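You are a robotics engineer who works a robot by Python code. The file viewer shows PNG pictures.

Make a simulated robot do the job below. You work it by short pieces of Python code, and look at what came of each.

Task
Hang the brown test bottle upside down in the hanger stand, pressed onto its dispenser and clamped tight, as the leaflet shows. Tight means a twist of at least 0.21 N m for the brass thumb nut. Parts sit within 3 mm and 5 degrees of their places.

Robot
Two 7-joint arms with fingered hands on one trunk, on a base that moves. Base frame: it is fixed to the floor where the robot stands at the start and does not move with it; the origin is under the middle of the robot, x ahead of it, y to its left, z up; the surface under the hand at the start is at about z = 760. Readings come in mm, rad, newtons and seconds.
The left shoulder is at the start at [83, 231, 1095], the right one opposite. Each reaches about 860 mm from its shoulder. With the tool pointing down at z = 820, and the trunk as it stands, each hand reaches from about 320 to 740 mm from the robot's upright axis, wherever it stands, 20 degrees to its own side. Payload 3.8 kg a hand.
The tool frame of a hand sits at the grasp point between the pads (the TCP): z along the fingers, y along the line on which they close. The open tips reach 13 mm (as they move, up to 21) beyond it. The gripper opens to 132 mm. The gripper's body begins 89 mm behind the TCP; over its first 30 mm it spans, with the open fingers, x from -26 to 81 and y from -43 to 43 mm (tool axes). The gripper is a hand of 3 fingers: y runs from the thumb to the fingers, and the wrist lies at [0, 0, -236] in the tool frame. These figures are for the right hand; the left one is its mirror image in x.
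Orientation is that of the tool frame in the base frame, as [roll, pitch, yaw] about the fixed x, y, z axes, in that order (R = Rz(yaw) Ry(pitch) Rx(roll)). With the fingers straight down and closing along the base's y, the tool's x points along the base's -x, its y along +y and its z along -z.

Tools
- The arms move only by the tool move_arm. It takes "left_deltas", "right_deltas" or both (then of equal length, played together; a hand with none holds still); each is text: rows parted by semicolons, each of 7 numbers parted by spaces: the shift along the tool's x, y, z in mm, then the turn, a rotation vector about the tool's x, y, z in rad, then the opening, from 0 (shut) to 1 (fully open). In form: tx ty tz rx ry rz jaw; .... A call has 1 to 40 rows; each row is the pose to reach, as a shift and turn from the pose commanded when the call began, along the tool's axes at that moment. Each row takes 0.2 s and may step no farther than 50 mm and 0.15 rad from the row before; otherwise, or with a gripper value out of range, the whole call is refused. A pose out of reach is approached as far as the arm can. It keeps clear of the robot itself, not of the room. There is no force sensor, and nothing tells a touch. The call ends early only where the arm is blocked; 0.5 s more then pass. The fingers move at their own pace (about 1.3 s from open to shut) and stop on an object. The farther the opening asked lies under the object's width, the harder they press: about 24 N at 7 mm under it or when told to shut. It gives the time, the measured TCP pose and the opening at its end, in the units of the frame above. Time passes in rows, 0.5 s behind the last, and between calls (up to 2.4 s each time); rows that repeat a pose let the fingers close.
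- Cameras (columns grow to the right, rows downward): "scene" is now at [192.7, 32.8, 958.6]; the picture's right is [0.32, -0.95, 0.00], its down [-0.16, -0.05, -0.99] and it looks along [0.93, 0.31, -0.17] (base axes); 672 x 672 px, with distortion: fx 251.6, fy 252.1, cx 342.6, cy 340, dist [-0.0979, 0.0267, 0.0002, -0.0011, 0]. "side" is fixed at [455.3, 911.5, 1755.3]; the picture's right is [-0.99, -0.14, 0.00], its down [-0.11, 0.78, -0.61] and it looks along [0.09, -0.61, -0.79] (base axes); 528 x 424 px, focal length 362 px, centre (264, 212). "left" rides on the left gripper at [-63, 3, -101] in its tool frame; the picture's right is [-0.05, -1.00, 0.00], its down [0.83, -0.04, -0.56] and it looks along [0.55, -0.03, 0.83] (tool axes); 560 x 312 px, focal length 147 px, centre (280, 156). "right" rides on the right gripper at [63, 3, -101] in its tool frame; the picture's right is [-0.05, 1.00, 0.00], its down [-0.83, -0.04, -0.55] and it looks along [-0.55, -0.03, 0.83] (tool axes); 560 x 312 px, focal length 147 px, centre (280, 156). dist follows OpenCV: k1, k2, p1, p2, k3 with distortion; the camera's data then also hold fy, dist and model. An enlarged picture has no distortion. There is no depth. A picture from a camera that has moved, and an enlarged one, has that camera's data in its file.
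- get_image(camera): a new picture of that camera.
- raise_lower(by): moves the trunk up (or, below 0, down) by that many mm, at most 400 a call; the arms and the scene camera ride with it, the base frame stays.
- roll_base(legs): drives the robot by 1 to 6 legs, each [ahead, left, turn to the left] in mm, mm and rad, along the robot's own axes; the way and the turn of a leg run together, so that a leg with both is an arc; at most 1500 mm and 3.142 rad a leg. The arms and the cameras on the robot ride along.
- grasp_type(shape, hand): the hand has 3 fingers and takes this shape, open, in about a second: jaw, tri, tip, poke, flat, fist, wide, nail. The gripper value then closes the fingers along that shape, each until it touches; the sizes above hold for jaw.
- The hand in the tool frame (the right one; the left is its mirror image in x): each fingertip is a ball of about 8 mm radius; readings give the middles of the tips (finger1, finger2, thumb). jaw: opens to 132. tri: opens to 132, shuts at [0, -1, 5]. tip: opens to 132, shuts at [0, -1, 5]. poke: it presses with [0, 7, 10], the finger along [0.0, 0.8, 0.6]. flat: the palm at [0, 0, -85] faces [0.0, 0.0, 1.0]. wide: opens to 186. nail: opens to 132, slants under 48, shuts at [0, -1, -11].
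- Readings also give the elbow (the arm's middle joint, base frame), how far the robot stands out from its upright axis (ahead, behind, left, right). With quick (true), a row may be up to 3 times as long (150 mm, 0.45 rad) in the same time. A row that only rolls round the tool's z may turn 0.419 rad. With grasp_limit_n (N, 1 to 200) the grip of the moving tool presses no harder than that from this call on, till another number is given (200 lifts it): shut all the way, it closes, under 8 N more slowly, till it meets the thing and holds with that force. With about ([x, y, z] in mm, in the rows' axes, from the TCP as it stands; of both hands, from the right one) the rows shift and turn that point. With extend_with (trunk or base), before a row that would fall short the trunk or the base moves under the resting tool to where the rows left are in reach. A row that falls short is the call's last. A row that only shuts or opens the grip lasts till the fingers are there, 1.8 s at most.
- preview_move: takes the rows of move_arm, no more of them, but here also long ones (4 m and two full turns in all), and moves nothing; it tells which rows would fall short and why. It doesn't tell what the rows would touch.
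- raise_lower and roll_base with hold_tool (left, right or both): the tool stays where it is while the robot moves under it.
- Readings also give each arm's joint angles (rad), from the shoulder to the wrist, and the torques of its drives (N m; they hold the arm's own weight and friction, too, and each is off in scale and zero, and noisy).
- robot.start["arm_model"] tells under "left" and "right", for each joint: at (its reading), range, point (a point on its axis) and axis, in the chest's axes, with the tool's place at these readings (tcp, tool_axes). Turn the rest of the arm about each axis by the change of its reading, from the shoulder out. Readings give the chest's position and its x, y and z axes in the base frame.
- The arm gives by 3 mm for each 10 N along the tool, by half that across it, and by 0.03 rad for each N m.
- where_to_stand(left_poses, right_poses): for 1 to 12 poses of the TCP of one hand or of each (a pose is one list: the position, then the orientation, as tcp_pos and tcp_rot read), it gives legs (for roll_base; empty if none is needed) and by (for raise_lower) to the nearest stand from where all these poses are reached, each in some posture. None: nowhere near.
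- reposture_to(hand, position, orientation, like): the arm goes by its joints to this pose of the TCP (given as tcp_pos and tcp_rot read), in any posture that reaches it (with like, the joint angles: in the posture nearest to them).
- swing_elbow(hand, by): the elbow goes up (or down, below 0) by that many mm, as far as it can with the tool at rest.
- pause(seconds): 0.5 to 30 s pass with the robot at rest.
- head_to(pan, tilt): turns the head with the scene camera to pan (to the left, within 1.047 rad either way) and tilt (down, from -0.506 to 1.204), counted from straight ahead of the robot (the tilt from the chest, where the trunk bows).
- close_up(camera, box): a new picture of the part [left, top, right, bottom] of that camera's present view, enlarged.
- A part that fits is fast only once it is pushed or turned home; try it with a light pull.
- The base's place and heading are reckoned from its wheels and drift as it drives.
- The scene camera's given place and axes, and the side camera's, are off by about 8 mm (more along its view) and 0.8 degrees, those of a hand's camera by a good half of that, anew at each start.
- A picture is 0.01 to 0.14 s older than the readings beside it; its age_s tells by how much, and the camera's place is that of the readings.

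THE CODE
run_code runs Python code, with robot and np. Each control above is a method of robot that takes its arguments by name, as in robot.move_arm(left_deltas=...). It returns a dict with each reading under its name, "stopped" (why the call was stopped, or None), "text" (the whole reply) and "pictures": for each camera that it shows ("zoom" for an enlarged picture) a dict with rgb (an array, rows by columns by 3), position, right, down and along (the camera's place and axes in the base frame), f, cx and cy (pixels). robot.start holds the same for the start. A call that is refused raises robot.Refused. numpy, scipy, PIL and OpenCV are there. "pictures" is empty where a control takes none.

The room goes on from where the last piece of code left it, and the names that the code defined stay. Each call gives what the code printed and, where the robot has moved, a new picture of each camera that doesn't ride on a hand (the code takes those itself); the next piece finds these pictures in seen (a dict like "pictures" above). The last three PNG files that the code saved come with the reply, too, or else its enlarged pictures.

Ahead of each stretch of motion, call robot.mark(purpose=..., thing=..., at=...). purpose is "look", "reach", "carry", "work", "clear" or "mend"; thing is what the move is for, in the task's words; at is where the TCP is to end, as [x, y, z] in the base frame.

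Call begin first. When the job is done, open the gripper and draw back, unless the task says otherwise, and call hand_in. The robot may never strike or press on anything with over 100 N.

Request:
begin()

```text
The code runs in /workdir/runs/start0.
t: 0.0
left_tcp_pos: [298.0, 221.9, 1178.0]
left_tcp_rot: [-3.139, 0.0, 3.141]
left_grip_width: 132.0
left_shape: jaw
left_fingertips: [[-12.0, 74.3, 4.6], [11.4, 73.7, 5.2], [1.0, -75.3, 3.9]]
left_joint angles: [2.752, 1.508, -1.264, 2.004, -0.667, 2.011, -0.237]
left_joint torques: [6.73, -3.17, 3.78, -3.36, 0.05, 0.03, -0.01]
left_elbow: [216.9, 470.0, 1263.0]
right_tcp_pos: [370.0, -36.8, 988.5]
right_tcp_rot: [3.141, 0.003, 3.14]
right_grip_width: 131.9
right_shape: jaw
right_fingertips: [[12.9, 74.1, 5.8], [-12.3, 74.2, 4.8], [0.5, -75.3, 4.5]]
right_joint angles: [1.927, 0.712, -0.78, 2.051, 1.803, -2.011, 0.236]
right_joint torques: [11.1, 3.45, 4.56, -1.52, 0.04, -0.06, -0.03]
right_elbow: [403.0, -301.5, 1088.6]
trunk travel left (down, up): [-375.0, 107.0]
robot x, y, heading: [-0.2, 0.5, -0.0]
stands out: [466.0, 280.0, 537.0, 371.0]
chest position: [41.1, 0.7, 1073.9]
chest axes: [[0.8929, 0.0, -0.4503], [0.0, 1.0, 0.0], [0.4503, 0.0, 0.8929]]
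head pan, tilt: [0.323, 0.171]
at 0 s; pictures: scene, side
```

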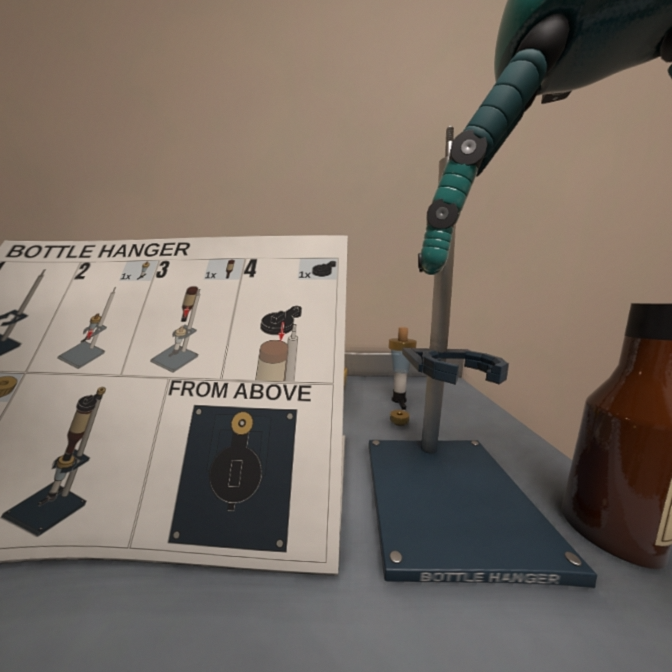

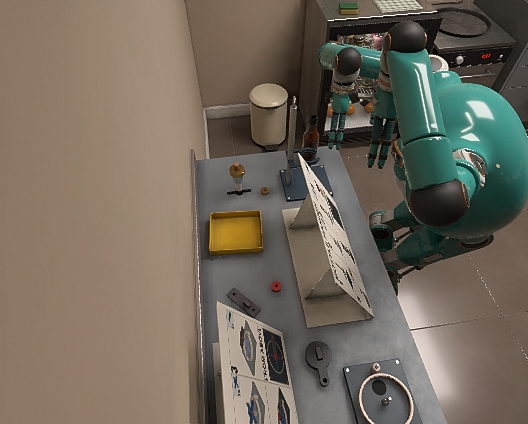

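```python
import numpy as np, cv2
from PIL import Image
print(robot.start.keys())
print(robot.start['arm_model'])
def save(p,name):
    Image.fromarray(p['rgb']).save(name)
r=robot.close_up(camera='scene',box=[0,225,360,585]); save(r['pictures']['zoom'],'a.png'); print({k:v for k,v in r['pictures']['zoom'].items() if k!='rgb'}, r['pictures']['zoom']['rgb'].shape)
r=robot.close_up(camera='side',box=[190,80,370,260]); save(r['pictures']['zoom'],'b.png')
r=robot.close_up(camera='side',box=[190,240,440,424]); save(r['pictures']['zoom'],'c.png')
```

```text
dict_keys(['stopped', 'text', 't', 'left_tcp_pos', 'left_tcp_rot', 'left_grip_width', 'left_shape', 'left_fingertips', 'left_joint angles', 'left_joint torques', 'left_elbow', 'right_tcp_pos', 'right_tcp_rot', 'right_grip_width', 'right_shape', 'right_fingertips', 'right_joint angles', 'right_joint torques', 'right_elbow', 'trunk travel left (down, up)', 'robot x, y, heading', 'stands out', 'chest position', 'chest axes', 'head pan, tilt', 'pictures', 'arm_model'])
{'left': {'at': [2.75151, 1.50796, -1.26362, 2.00294, -0.66741, 2.00992, -0.23649], 'range': [[-1.15192, 2.96706], [-0.40143, 2.56563], [-2.56563, 2.56563], [0.03491, 2.51327], [-2.86234, 2.86234], [-2.00713, 2.00713], [-3.00197, 3.00197]], 'point': [[20.0, 173.9, 0.0], [27.8, 231.3, 37.5], [40.8, 308.3, 94.6], [73.0, 470.2, 251.3], [77.1, 400.4, 322.4], [76.5, 222.6, 418.9], [101.3, 222.5, 369.8]], 'axis': [[0.0, -0.9553, -0.2955], [-0.9249, -0.1124, 0.3632], [-0.1349, -0.7962, -0.5899], [0.9891, -0.0727, -0.1282], [0.0028, 0.879, -0.4769], [0.8681, 0.2346, 0.4375], [-0.4505, 0.002, 0.8928]], 'slides': [False, False, False, False, False, False, False], 'tcp': [183.0, 222.1, 207.9], 'tool_axes': [[-0.8928, -0.0003, -0.4505], [0.0006, 1.0, -0.002], [0.4505, -0.002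, -0.8928]]}, 'right': {'at': [1.92597, 0.71262, -0.78069, 2.05129, 1.80275, -2.00992, 0.23632], 'range': [[-1.15192, 2.96706], [-0.40143, 2.56563], [-2.56563, 2.56563], [0.03491, 2.51327], [-2.86234, 2.86234], [-2.00713, 2.00713], [-3.00197, 3.00197]], 'point': [[20.0, -173.9, 0.0], [39.1, -234.8, 26.3], [122.2, -262.7, 67.2], [316.6, -303.1, 178.6], [303.0, -215.3, 224.0], [225.8, -37.2, 281.3], [250.7, -37.2, 232.2]], 'axis': [[0.0, -0.9553, 0.2955], [0.3478, -0.2771, -0.8957], [0.8589, -0.289, 0.4229], [-0.5119, -0.4561, 0.728], [-0.3815, 0.88, 0.283], [0.8668, 0.2342, 0.4403], [0.453, -0.0001, -0.8915]], 'slides': [False, False, False, False, False, False, False], 'tcp': [332.8, -37.3, 70.5], 'tool_axes': [[-0.8915, 0.0, -0.453], [0.0, 1.0, -0.0001], [0.453, -0.0001, -0.8915]]}}
{'position': array([192.7,  32.8, 958.6]), 'right': array([ 0.3169, -0.9485,  0.    ]), 'down': array([-0.1621, -0.0541, -0.9853]), 'along': array([ 0.9345,  0.3122, -0.1709]), 'f': 431.1, 'cx': 638.5, 'cy': 213.4, 'age_s': 0.029} (672, 672, 3)
at 0 s; pictures: a.png, b.png, c.png
```

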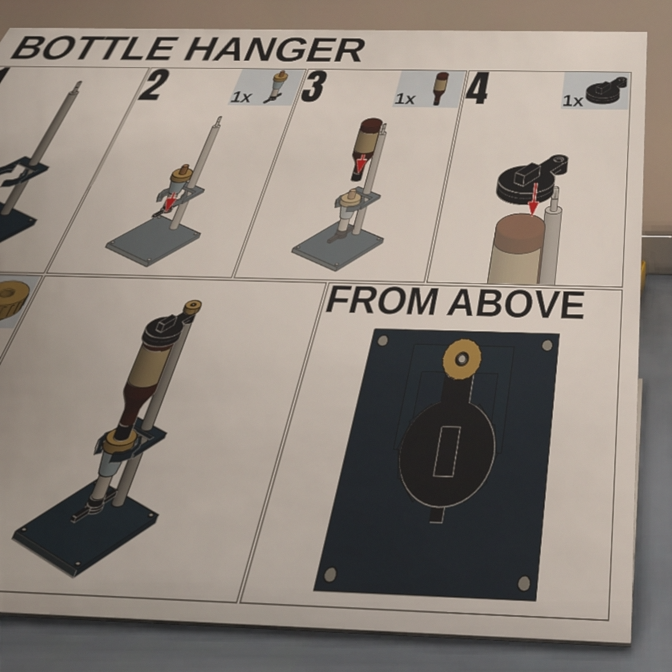

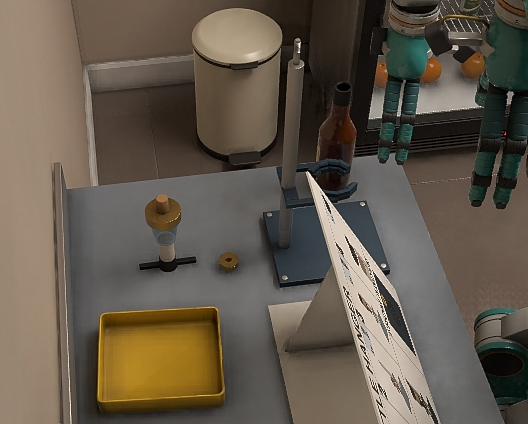

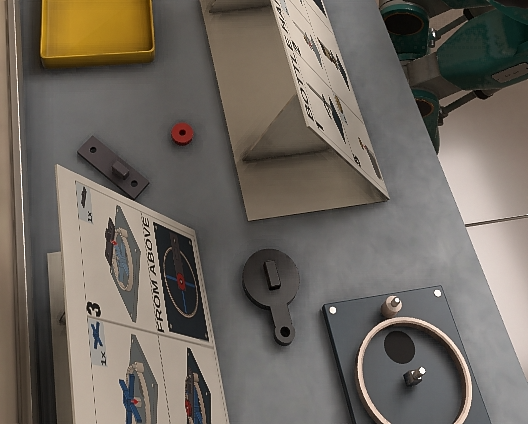

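```python
def cu(cam,box,name=None):
    r=robot.close_up(camera=cam,box=list(box)); p=r['pictures']['zoom']
    if name: save(p,name)
    return p
cu('scene',[50,255,170,375],'a.png')
cu('scene',[0,375,160,535],'b.png')
cu('scene',[230,255,350,385],'c.png')
```

```text
at 0 s; pictures: a.png, b.png, c.png
```

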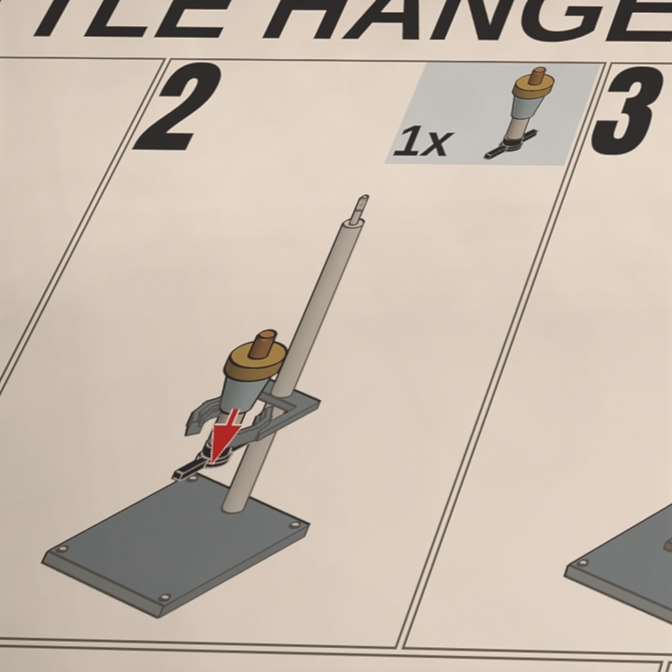

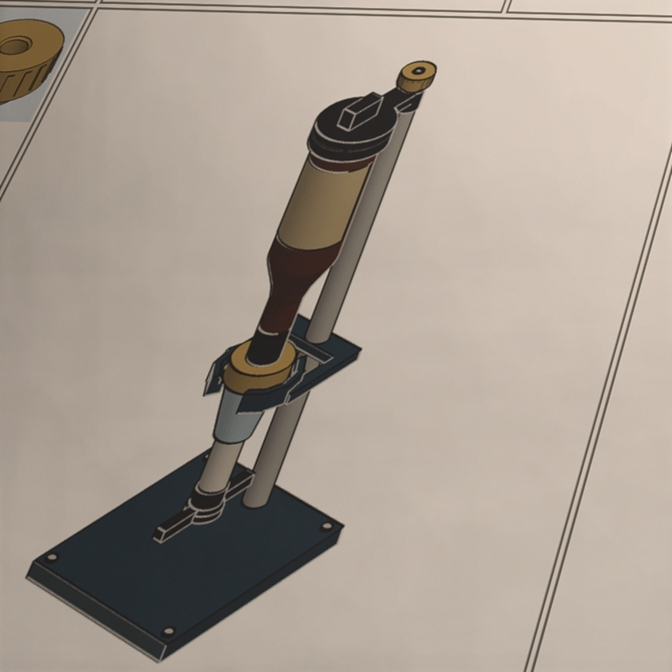

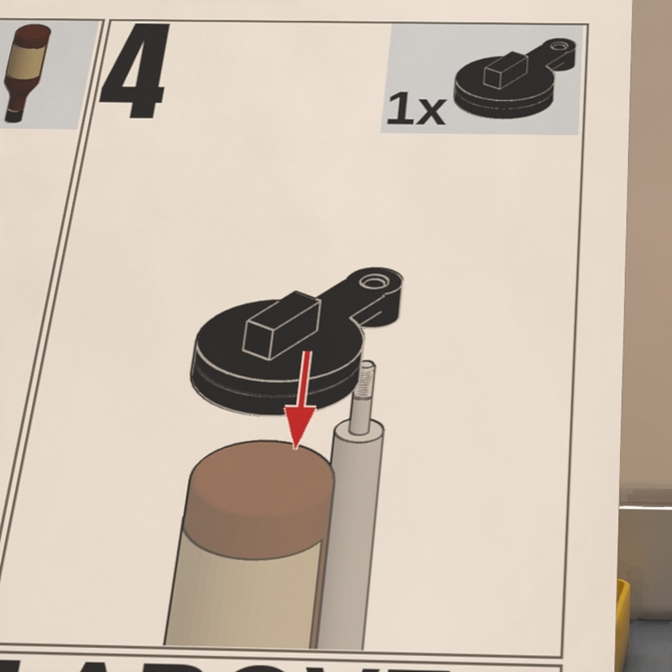

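```python
cu('scene',[370,300,520,450],'a.png')
cu('scene',[140,255,260,375],'b.png')
cu('scene',[160,395,320,555],'c.png')
```

```text
at 0 s; pictures: a.png, b.png, c.png
```

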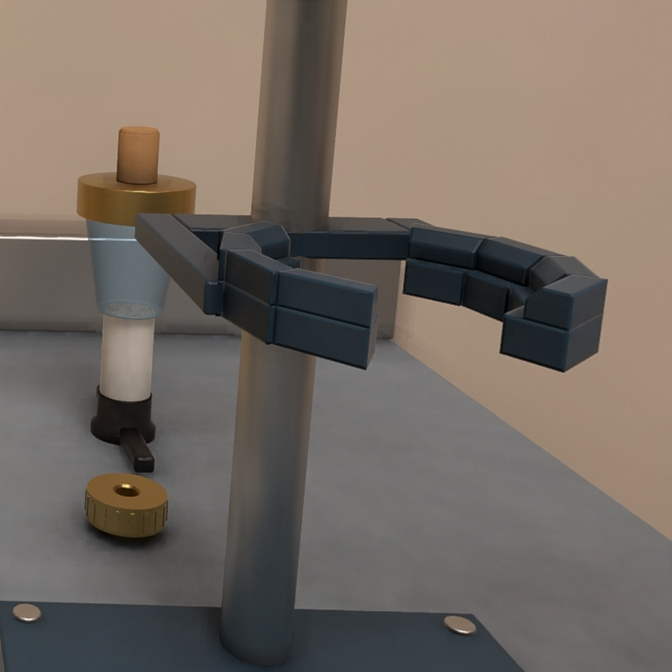

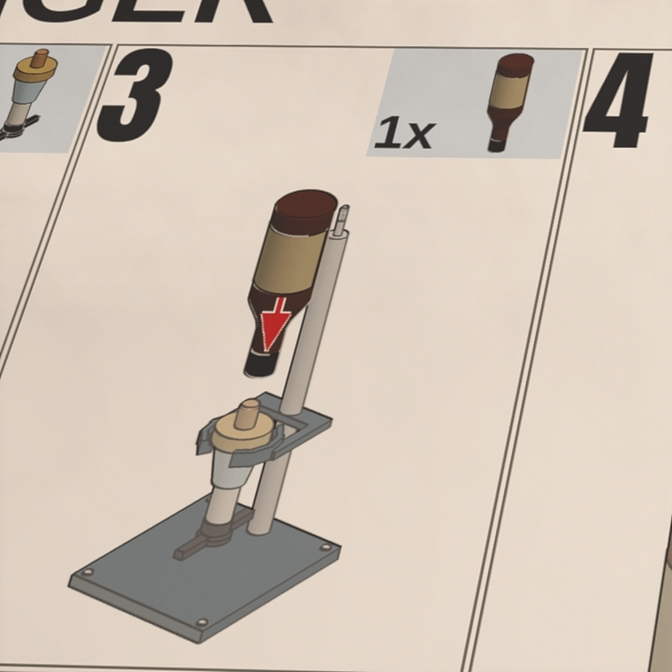

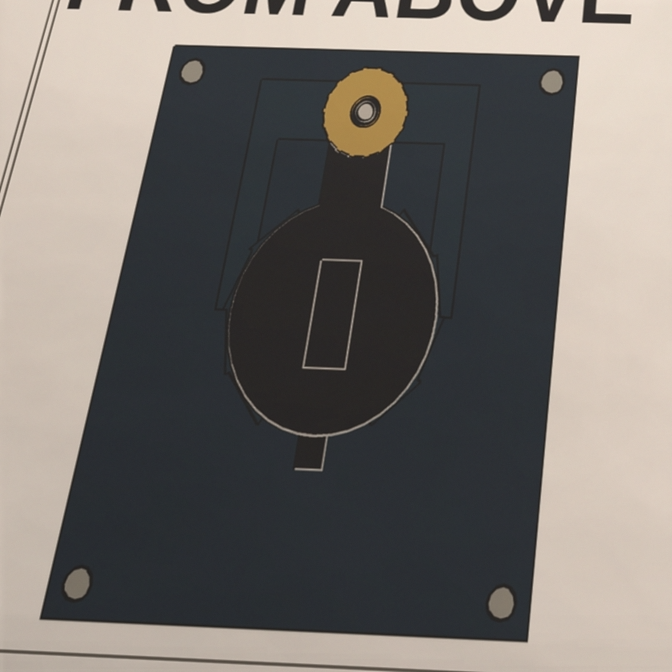

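```python
P0={}
for c in ['left','right','scene','side']:
    r=robot.get_image(camera=c); P0[c]=r['pictures'][c]
    print(c,{k:v for k,v in P0[c].items() if k!='rgb'})
for c,n in (('left','a.png'),('right','b.png')):
    Image.fromarray(P0[c]['rgb']).resize((1120,624),Image.LANCZOS).save(n)
```

```text
left {'position': array([ 361.5,  225.4, 1279.3]), 'right': array([ 0.0509, -0.9987,  0.0023]), 'down': array([-0.8306, -0.041 ,  0.5553]), 'along': array([-0.5544, -0.0301, -0.8317]), 'f': 147.1, 'cx': 280.0, 'cy': 156.0, 'age_s': 0.031}
right {'position': array([ 308.1,  -34.7, 1087.1]), 'right': array([5.140e-02, 9.987e-01, 5.000e-04]), 'down': array([ 0.8289, -0.043 ,  0.5578]), 'along': array([ 0.5571, -0.0282, -0.83  ]), 'f': 147.1, 'cx': 280.0, 'cy': 156.0, 'age_s': 0.052}
scene {'position': array([192.7,  32.8, 958.6]), 'right': array([ 0.3169, -0.9485,  0.    ]), 'down': array([-0.1621, -0.0541, -0.9853]), 'along': array([ 0.9345,  0.3122, -0.1709]), 'f': 251.6, 'cx': 342.6, 'cy': 340.0, 'fy': 252.1, 'dist': array([-0.0979,  0.0267,  0.0002, -0.0011,  0.    ]), 'model': 'radial', 'age_s': 0.029}
side {'position': array([ 455.3,  911.5, 1755.3]), 'right': array([-0.9899, -0.142 ,  0.    ]), 'down': array([-0.1123,  0.7829, -0.6119]), 'along': array([ 0.0869, -0.6057, -0.7909]), 'f': 361.6, 'cx': 264.0, 'cy': 212.0, 'age_s': 0.041}
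at 0 s; pictures: a.png, b.png
```

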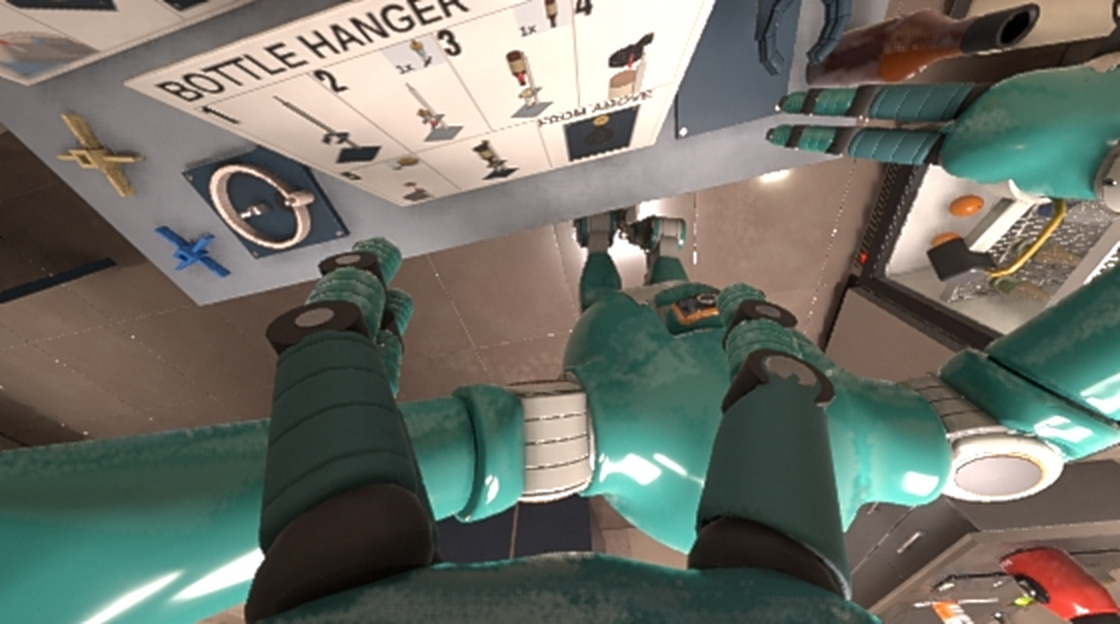

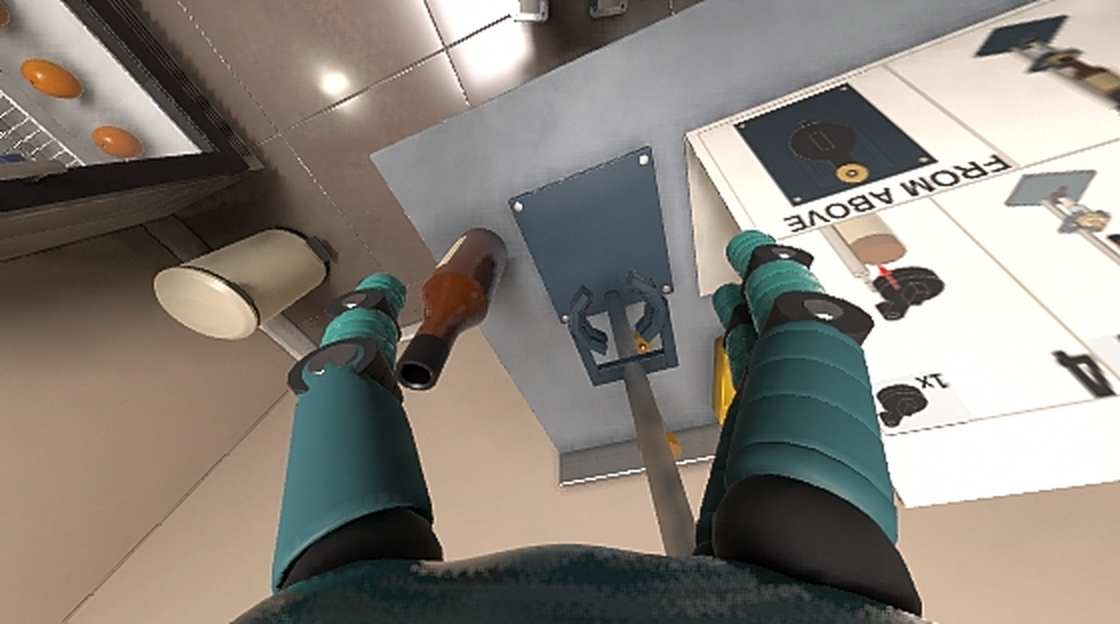

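```python
cu('left',[70,10,250,110],'a.png')
cu('right',[190,60,370,240],'b.png')
cu('side',[215,85,335,205],'c.png')
```

```text
at 0 s; pictures: a.png, b.png, c.png
```

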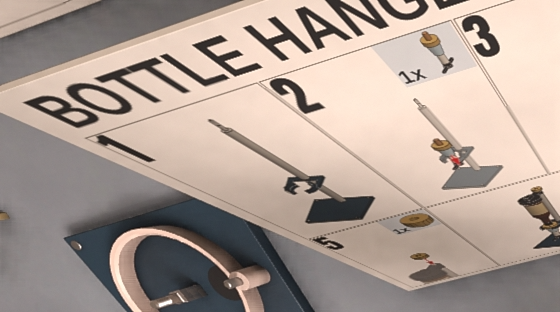

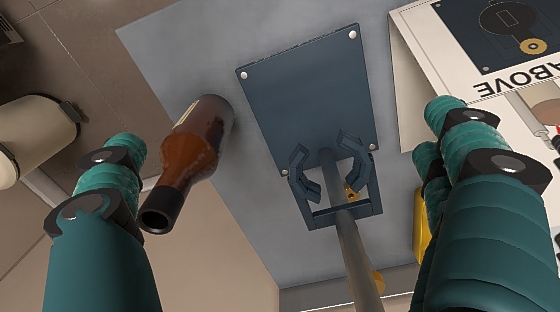

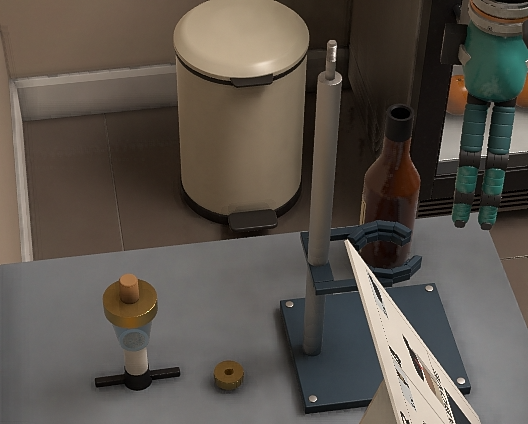

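```python
from scipy.spatial.transform import Rotation as Rot
from scipy.optimize import least_squares
np.set_printoptions(precision=2,suppress=True,linewidth=150)
def ray(p,u,v):
    f=p['f']; fy=p.get('fy',f)
    if 'dist' in p and p.get('dist') is not None:
        K=np.array([[f,0,p['cx']],[0,fy,p['cy']],[0,0,1.]])
        x,y=cv2.undistortPointsIter(np.array([[[u,v]]],float),K,np.array(p['dist'],float),None,None,(3,100,1e-9))[0,0]
    else:
        x=(u-p['cx'])/f; y=(v-p['cy'])/fy
    d=np.array(p['along'])+x*np.array(p['right'])+y*np.array(p['down'])
    return np.array(p['position'],float),d/np.linalg.norm(d)
def proj(p,X):
    X=np.atleast_2d(np.array(X,float))-np.array(p['position'])
    c=np.stack([X@p['right'],X@p['down'],X@p['along']],1)
    x=c[:,0]/c[:,2]; y=c[:,1]/c[:,2]
    if 'dist' in p and p.get('dist') is not None:
        k1,k2,p1,p2,k3=p['dist']; r2=x*x+y*y; rad=1+k1*r2+k2*r2**2+k3*r2**3
        x,y=x*rad+2*p1*x*y+p2*(r2+2*x*x), y*rad+p1*(r2+2*y*y)+2*p2*x*y
    return np.stack([p['cx']+p['f']*x,p['cy']+p.get('fy',p['f'])*y],1)
def onz(p,u,v,z):
    o,d=ray(p,u,v); return o+d*(z-o[2])/d[2]
def tri(obs):
    A=np.zeros((3,3)); b=np.zeros(3); R=[ray(*o) for o in obs]
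    for o,d in R:
        M=np.eye(3)-np.outer(d,d); A+=M; b+=M@o
    X=np.linalg.solve(A,b)
    return X,[round(float(np.linalg.norm(np.cross(X-o,d))),1) for o,d in R]
Z={}
Z['l5']=cu('left',[160,70,232,110],'a.png')
Z['sc_base']=cu('scene',[360,390,620,650],'b.png')
Z['r_base']=cu('right',[235,65,355,175],'c.png')
for k in Z: print(k,{a:b for a,b in Z[k].items() if a!='rgb'},Z[k]['rgb'].shape)
```

```text
l5 {'position': array([ 361.5,  225.4, 1279.3]), 'right': array([ 0.05, -1.  ,  0.  ]), 'down': array([-0.83, -0.04,  0.56]), 'along': array([-0.55, -0.03, -0.83]), 'f': 1144.1, 'cx': 933.3, 'cy': 669.3, 'age_s': 0.031} (312, 560, 3)
sc_base {'position': array([192.7,  32.8, 958.6]), 'right': array([ 0.32, -0.95,  0.  ]), 'down': array([-0.16, -0.05, -0.99]), 'along': array([ 0.93,  0.31, -0.17]), 'f': 584.0, 'cx': -39.1, 'cy': -116.5, 'age_s': 0.029} (672, 672, 3)
r_base {'position': array([ 308.1,  -34.7, 1087.1]), 'right': array([0.05, 1.  , 0.  ]), 'down': array([ 0.83, -0.04,  0.56]), 'along': array([ 0.56, -0.03, -0.83]), 'f': 417.2, 'cx': 237.5, 'cy': 258.1, 'age_s': 0.052} (312, 560, 3)
at 0 s; pictures: a.png, b.png, c.png
```

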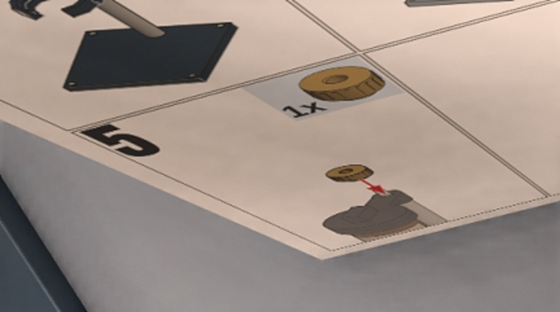

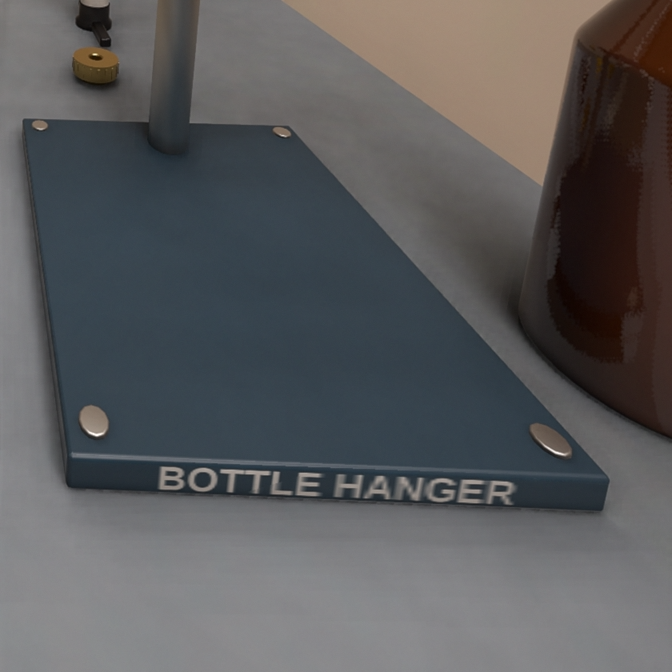

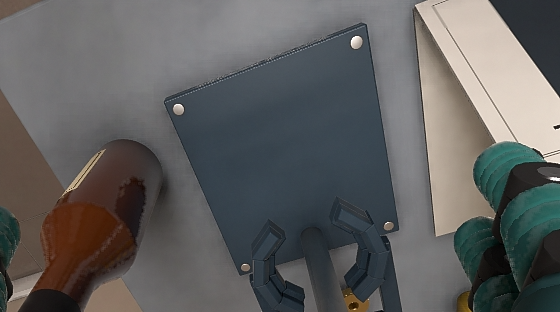

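```python
Z['sd']=cu('side',[215,85,335,205])
Z['sc_fork']=cu('scene',[370,300,520,450])
def blob(p,u,v,r=8,dark=False):
    g=p['rgb'].astype(float).mean(2)
    u0,v0=int(round(u)),int(round(v))
    w=g[max(v0-r,0):v0+r+1,max(u0-r,0):u0+r+1]
    if dark: w=-w
    t=(np.percentile(w,20)+w.max())/2
    m=(w>t)
    ys,xs=np.nonzero(m)
    return xs.mean()+max(u0-r,0), ys.mean()+max(v0-r,0)
riv={'FL':[('sc_base',93.5,421,22),('r_base',356.5,42,9),('sd',460,381,6)],
'FR':[('sc_base',551,440,26),('r_base',178.5,109,9),('sd',430,289,6)],
'BL':[('sc_base',40,125.5,9),('r_base',389,226.5,7),('sd',313,398,6)],
'BR':[('sc_base',282,132,10),('r_base',245,268,7),('sd',290,303,6)]}
RV={}
for k,o in riv.items():
    ob=[(Z[n],u,v) for n,u,v,r in o]
    print(k,[np.round(blob(Z[n],u,v,r),1) for n,u,v,r in o])
    print(' all',tri(ob),' sc+r',tri(ob[:2]),' r+sd',tri(ob[1:]),' sc+sd',tri([ob[0],ob[2]]))
    RV[k]=tri(ob)[0]
print('nut',tri([(Z['sc_fork'],126,490),(Z['sd'],229,371),(Z['r_base'],354,305)]))
print('cork',tri([(Z['sc_fork'],139,130),(Z['sd'],129,279)]))
Z['sc_top']=cu('scene',[410,110,490,190],'a.png')
Z['sd_top']=cu('side',[275,85,325,135],'b.png')
Z['sd_disp']=cu('side',[220,155,280,205],'c.png')
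```

```text
FL [array([ 94.9, 432.8]), array([355.3,  41.3]), array([459.7, 381.3])]
 all (array([342.87,  41.75, 774.21]), [2.9, 5.2, 3.0])  sc+r (array([348.45,  43.47, 764.25]), [2.3, 2.3])  r+sd (array([343.89,  43.04, 778.08]), [3.6, 3.6])  sc+sd (array([339.79,  40.7 , 774.02]), [0.3, 0.3])
FR [array([554.3, 450.6]), array([178.5, 107.2]), array([430.1, 288.8])]
 all (array([378.96, -82.76, 775.6 ]), [3.6, 5.9, 3.2])  sc+r (array([385.41, -85.52, 766.04]), [3.3, 3.3])  r+sd (array([379.63, -78.86, 783.3 ]), [3.4, 3.4])  sc+sd (array([375.74, -83.83, 774.93]), [1.0, 1.0])
BL [array([ 40.2, 122.4]), array([386.7, 222.7]), array([314.4, 399.7])]
 all (array([487.03,  84.91, 774.7 ]), [2.9, 4.2, 2.0])  sc+r (array([496.42,  87.99, 766.07]), [1.5, 1.5])  r+sd (array([487.15,  85.61, 778.1 ]), [2.6, 2.6])  sc+sd (array([484.75,  84.08, 773.33]), [0.6, 0.6])
BR [array([283., 135.]), array([244. , 264.2]), array([290.5, 305.8])]
 all (array([523.68, -40.46, 775.31]), [4.0, 4.3, 2.1])  sc+r (array([534.35, -41.25, 765.63]), [2.3, 2.3])  r+sd (array([523.03, -38.29, 781.24]), [1.3, 1.3])  sc+sd (array([522.04, -42.05, 773.3 ]), [2.0, 2.0])
nut (array([573.73,  63.69, 777.02]), [2.1, 0.9, 2.3])
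cork (array([667.11,  71.71, 901.63]), [0.8, 0.8])
at 0 s; pictures: a.png, b.png, c.png
```

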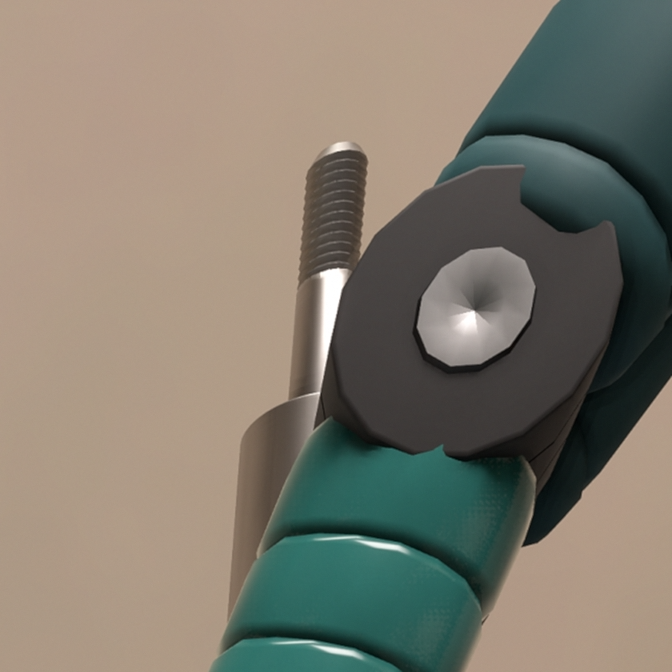

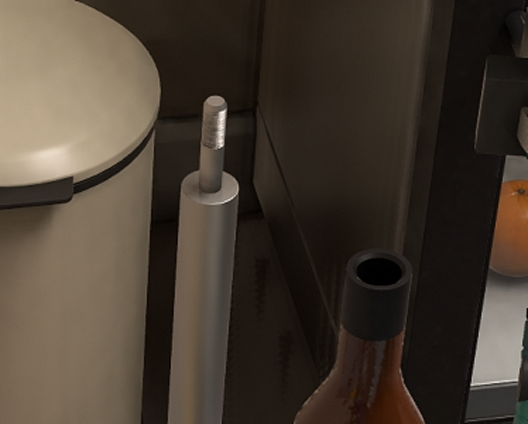

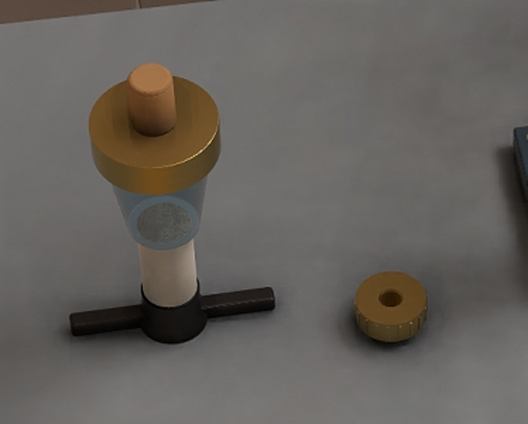

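```python
S=P0['side']
print('stud top',tri([(Z['sc_top'],340,146),(Z['sd_top'],215,101)]))
for n,(u,v,z) in {'plate':(318,353,775),'plate hole':(323,379,775),'table FR corner':(338,150,760),'table BR':(197,160,760),'table front L':(447,424,760),'leaf base BR':(282,209,760),'leaf base BL':(307,328,760),'leaf FL':(374,318,760),'tray BR':(209,212,790),'tray FR':(261,211,790),'bin foot':(274,147,0),'bin c':(267,97,380),'fridge corner':(325,150,0),'fridge r':(385,140,0)}.items():
    print(n,onz(S,u,v,z))
print('leaf top R',tri([(P0['scene'],347,236),(S,299,153)]))
print('leaf top L',tri([(P0['left'],62,40),(S,336,283)]))
print('leaf bot R',tri([(P0['scene'],338,573),(P0['right'],343,66)]))
print('bottle mouth',tri([(P0['right'],208.5,187),(Z['sd_top'],380,270)]))
Z['sd_plate']=cu('side',[290,335,350,395],'a.png')
Z['r_bottle']=cu('right',[180,105,280,205],'b.png')
Z['sd_hands']=cu('side',[310,60,420,170],'c.png')
```

```text
stud top (array([ 496.29,   13.9 , 1138.71]), [0.7, 0.7])
plate [355.59 605.24 775.  ]
plate hole [339.8  667.41 775.  ]
table FR corner [ 315.4  -204.24  760.  ]
table BR [860.93 -68.32 760.  ]
table front L [ 39.82 722.28 760.  ]
leaf base BR [504.13 127.16 760.  ]
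leaf base BL [387.91 537.02 760.  ]
leaf FL [201.77 481.29 760.  ]
tray BR [745.13 198.6  790.  ]
tray FR [572.01 169.45 790.  ]
bin foot [  660.79 -1022.84     0.  ]
bin c [  719.16 -1062.47   380.  ]
fridge corner [  299.63 -1043.15     0.  ]
fridge r [ -127.08 -1211.2      0.  ]
leaf top R (array([ 465.3 ,  119.26, 1023.61]), [0.8, 0.8])
leaf top L (array([ 357.87,  525.24, 1023.34]), [8.8, 8.8])
leaf bot R (array([327.95,  83.15, 757.2 ]), [2.0, 2.0])
bottle mouth (array([ 430.09, -125.69,  966.64]), [2.4, 2.4])
at 0 s; pictures: a.png, b.png, c.png
```

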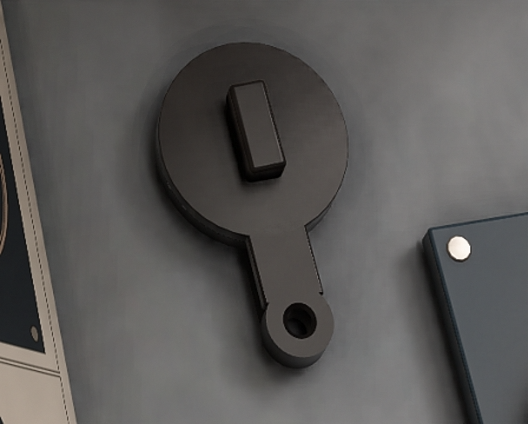

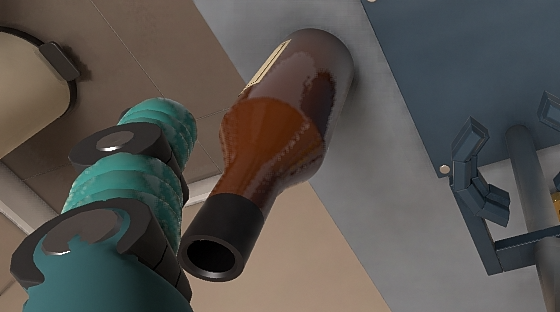

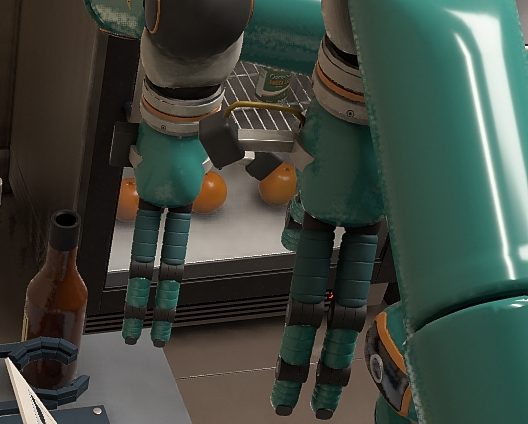

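```python
def Rm(rpy): return Rot.from_euler('xyz',rpy).as_matrix()
ST=robot.start
def tips(st,h):
    return np.array(st[h+'_tcp_pos'])+np.array(st[h+'_fingertips'])@Rm(st[h+'_tcp_rot']).T
def overlay(p,pts=(),lines=(),name='a.png',s=2,circ=()):
    im=cv2.resize(p['rgb'],None,fx=s,fy=s,interpolation=cv2.INTER_CUBIC).copy()
    f=lambda uv:(int(round(((uv[0]+.5)*s-.5)*16)),int(round(((uv[1]+.5)*s-.5)*16)))
    for X in pts:
        uv=proj(p,X)[0]
        if np.abs(uv).max()<5000: cv2.circle(im,f(uv),32,(255,0,0),1,cv2.LINE_AA,4)
    for L in lines:
        uv=proj(p,L)
        if np.abs(uv).max()<8000:
            for a,b in zip(uv[:-1],uv[1:]): cv2.line(im,f(a),f(b),(0,255,0),1,cv2.LINE_AA,4)
    for X,r in circ:
        uv=proj(p,X)[0]; d=(np.array(X)-p['position'])@p['along']
        if np.abs(uv).max()<5000: cv2.circle(im,f(uv),int(r*p['f']/d*s*16),(255,255,0),1,cv2.LINE_AA,4)
    Image.fromarray(im).save(name)
T=np.vstack([tips(ST,'right'),tips(ST,'left')]); print(T)
Z['sd_rt']=cu('side',[322,122,356,156]); overlay(Z['sd_rt'],T,circ=[(t,8) for t in T],name='a.png')
Z['sd_lt']=cu('side',[358,138,392,172]); overlay(Z['sd_lt'],T,circ=[(t,8) for t in T],name='b.png')
Z['sc_t']=cu('scene',[395,215,475,295]); overlay(Z['sc_t'],T,circ=[(t,8) for t in T],name='c.png',s=1)
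```

```text
[[ 357.24   37.32  982.71]
 [ 382.43   37.38  983.78]
 [ 369.39 -112.1   983.95]
 [ 310.04  296.18 1173.21]
 [ 286.64  295.59 1172.61]
 [ 296.96  146.59 1174.3 ]]
at 0 s; pictures: a.png, b.png, c.png
```

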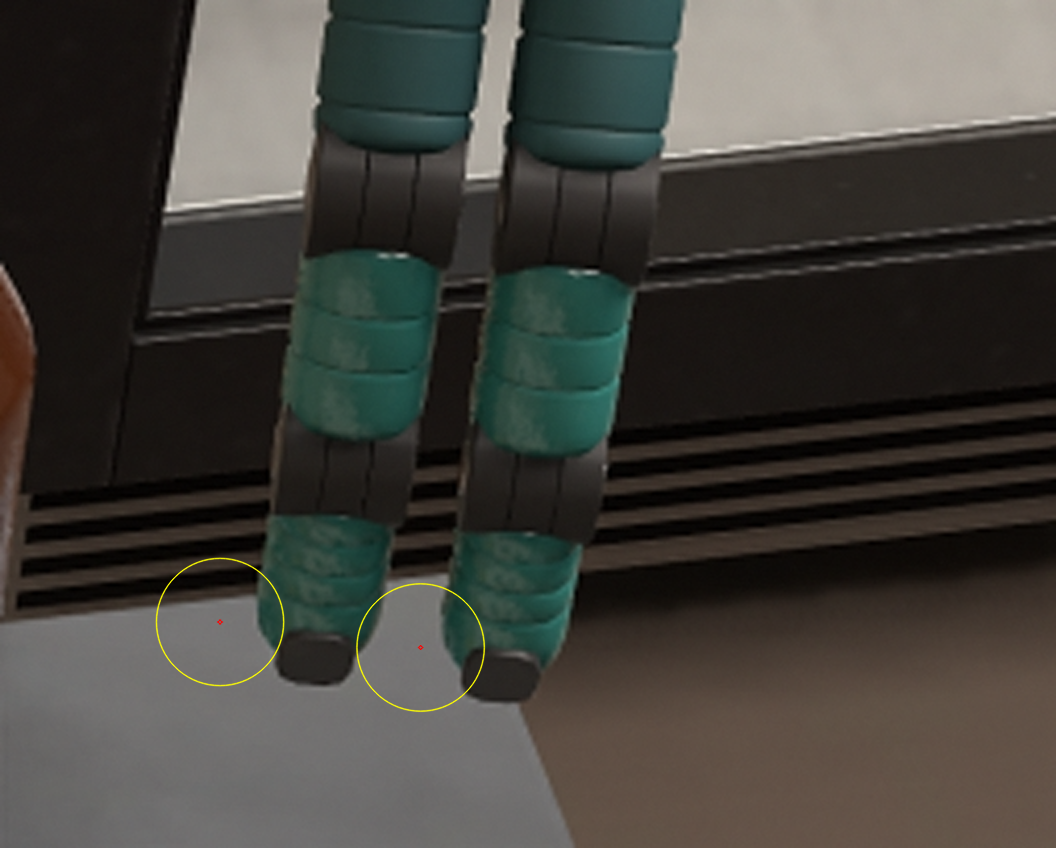

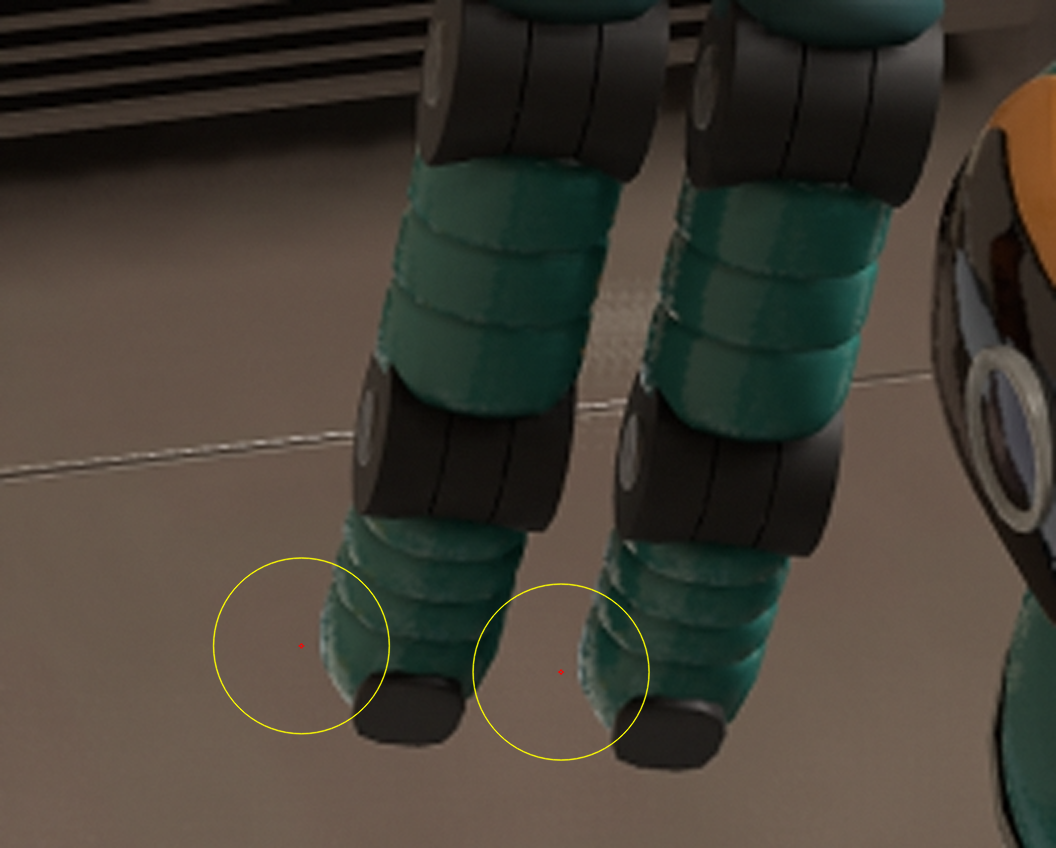

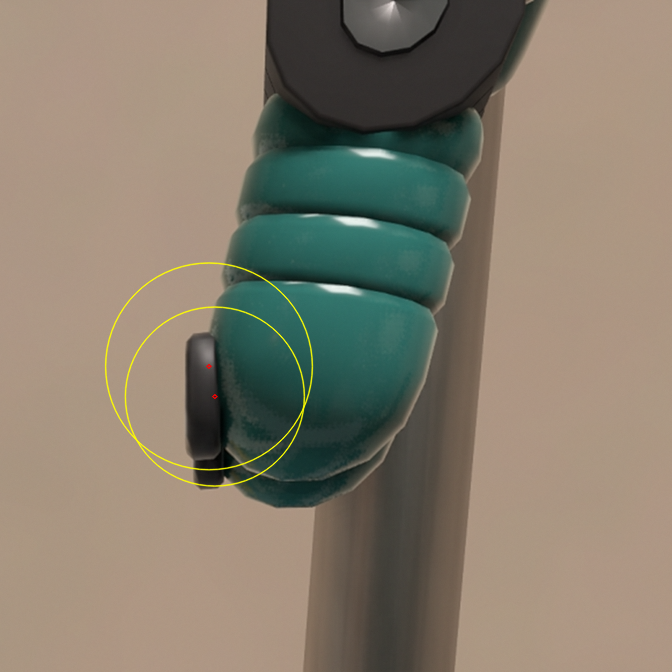

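```python
Z['r_f']=cu('right',[335,105,435,175]); overlay(Z['r_f'],T,circ=[(t,8) for t in T],name='a.png')
Z['r_t']=cu('right',[140,125,240,181]); overlay(Z['r_t'],T,circ=[(t,8) for t in T],name='b.png')
Z['l_rt']=cu('left',[330,20,450,88]); overlay(Z['l_rt'],T,circ=[(t,8) for t in T],name='c.png')
```

```text
Traceback (most recent call last):
  File "code10", line 2, in <module>
    Z['r_f']=cu('right',[335,105,435,175]); overlay(Z['r_f'],T,circ=[(t,8) for t in T],name='a.png')
                                            ~~~~~~~^^^^^^^^^^^^^^^^^^^^^^^^^^^^^^^^^^^^^^^^^^^^^^^^^
  File "code9", line 18, in overlay
    if np.abs(uv).max()<5000: cv2.circle(im,f(uv),int(r*p['f']/d*s*16),(255,255,0),1,cv2.LINE_AA,4)
                              ~~~~~~~~~~^^^^^^^^^^^^^^^^^^^^^^^^^^^^^^^^^^^^^^^^^^^^^^^^^^^^^^^^^^^
cv2.error: OpenCV(4.12.0) /io/opencv/modules/imgproc/src/drawing.cpp:1912: error: (-215:Assertion failed) radius >= 0 && thickness <= MAX_THICKNESS && 0 <= shift && shift <= XY_SHIFT in function 'circle'
at 0 s; pictures: 032_zoom.png
```

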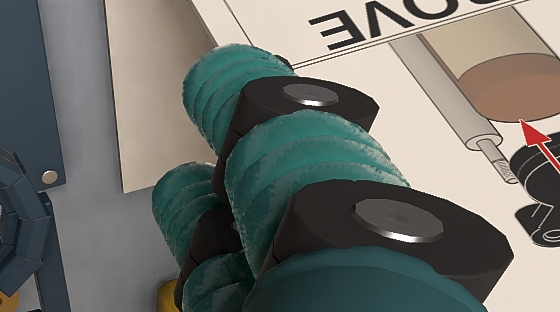

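```python
def ball_outline(p,X,r,n=40):
    v=np.array(X)-p['position']; D=np.linalg.norm(v); v=v/D
    a=np.cross(v,[0.3,0.5,0.81]); a/=np.linalg.norm(a); b=np.cross(v,a)
    t=np.linspace(0,2*np.pi,n); rr=r*np.sqrt(max(1-r*r/D/D,0))
    return np.array(X)-v*r*r/D+rr*(np.outer(np.cos(t),a)+np.outer(np.sin(t),b))
def overlay(p,pts=(),lines=(),name='a.png',s=2,circ=()):
    im=cv2.resize(p['rgb'],None,fx=s,fy=s,interpolation=cv2.INTER_CUBIC).copy()
    f=lambda uv:(int(round(((uv[0]+.5)*s-.5)*16)),int(round(((uv[1]+.5)*s-.5)*16)))
    ok=lambda X: ((np.atleast_2d(X)-p['position'])@p['along']).min()>5 and np.abs(proj(p,X)).max()<8000
    for X in pts:
        if ok(X): cv2.circle(im,f(proj(p,X)[0]),32,(255,0,0),1,cv2.LINE_AA,4)
    LL=[(np.array(L),(0,255,0)) for L in lines]+[(ball_outline(p,X,r),(255,255,0)) for X,r in circ]
    for L,col in LL:
        if ok(L):
            uv=proj(p,L)
            for a,b in zip(uv[:-1],uv[1:]): cv2.line(im,f(a),f(b),col,1,cv2.LINE_AA,4)
    Image.fromarray(im).save(name)
overlay(Z['r_f'],T,circ=[(t,8) for t in T],name='a.png')
Z['r_t']=cu('right',[140,125,240,181]); overlay(Z['r_t'],T,circ=[(t,8) for t in T],name='b.png')
Z['l_rt']=cu('left',[330,20,450,88]); overlay(Z['l_rt'],T,circ=[(t,8) for t in T],name='c.png')
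```

```text
at 0 s; pictures: a.png, b.png, c.png
```

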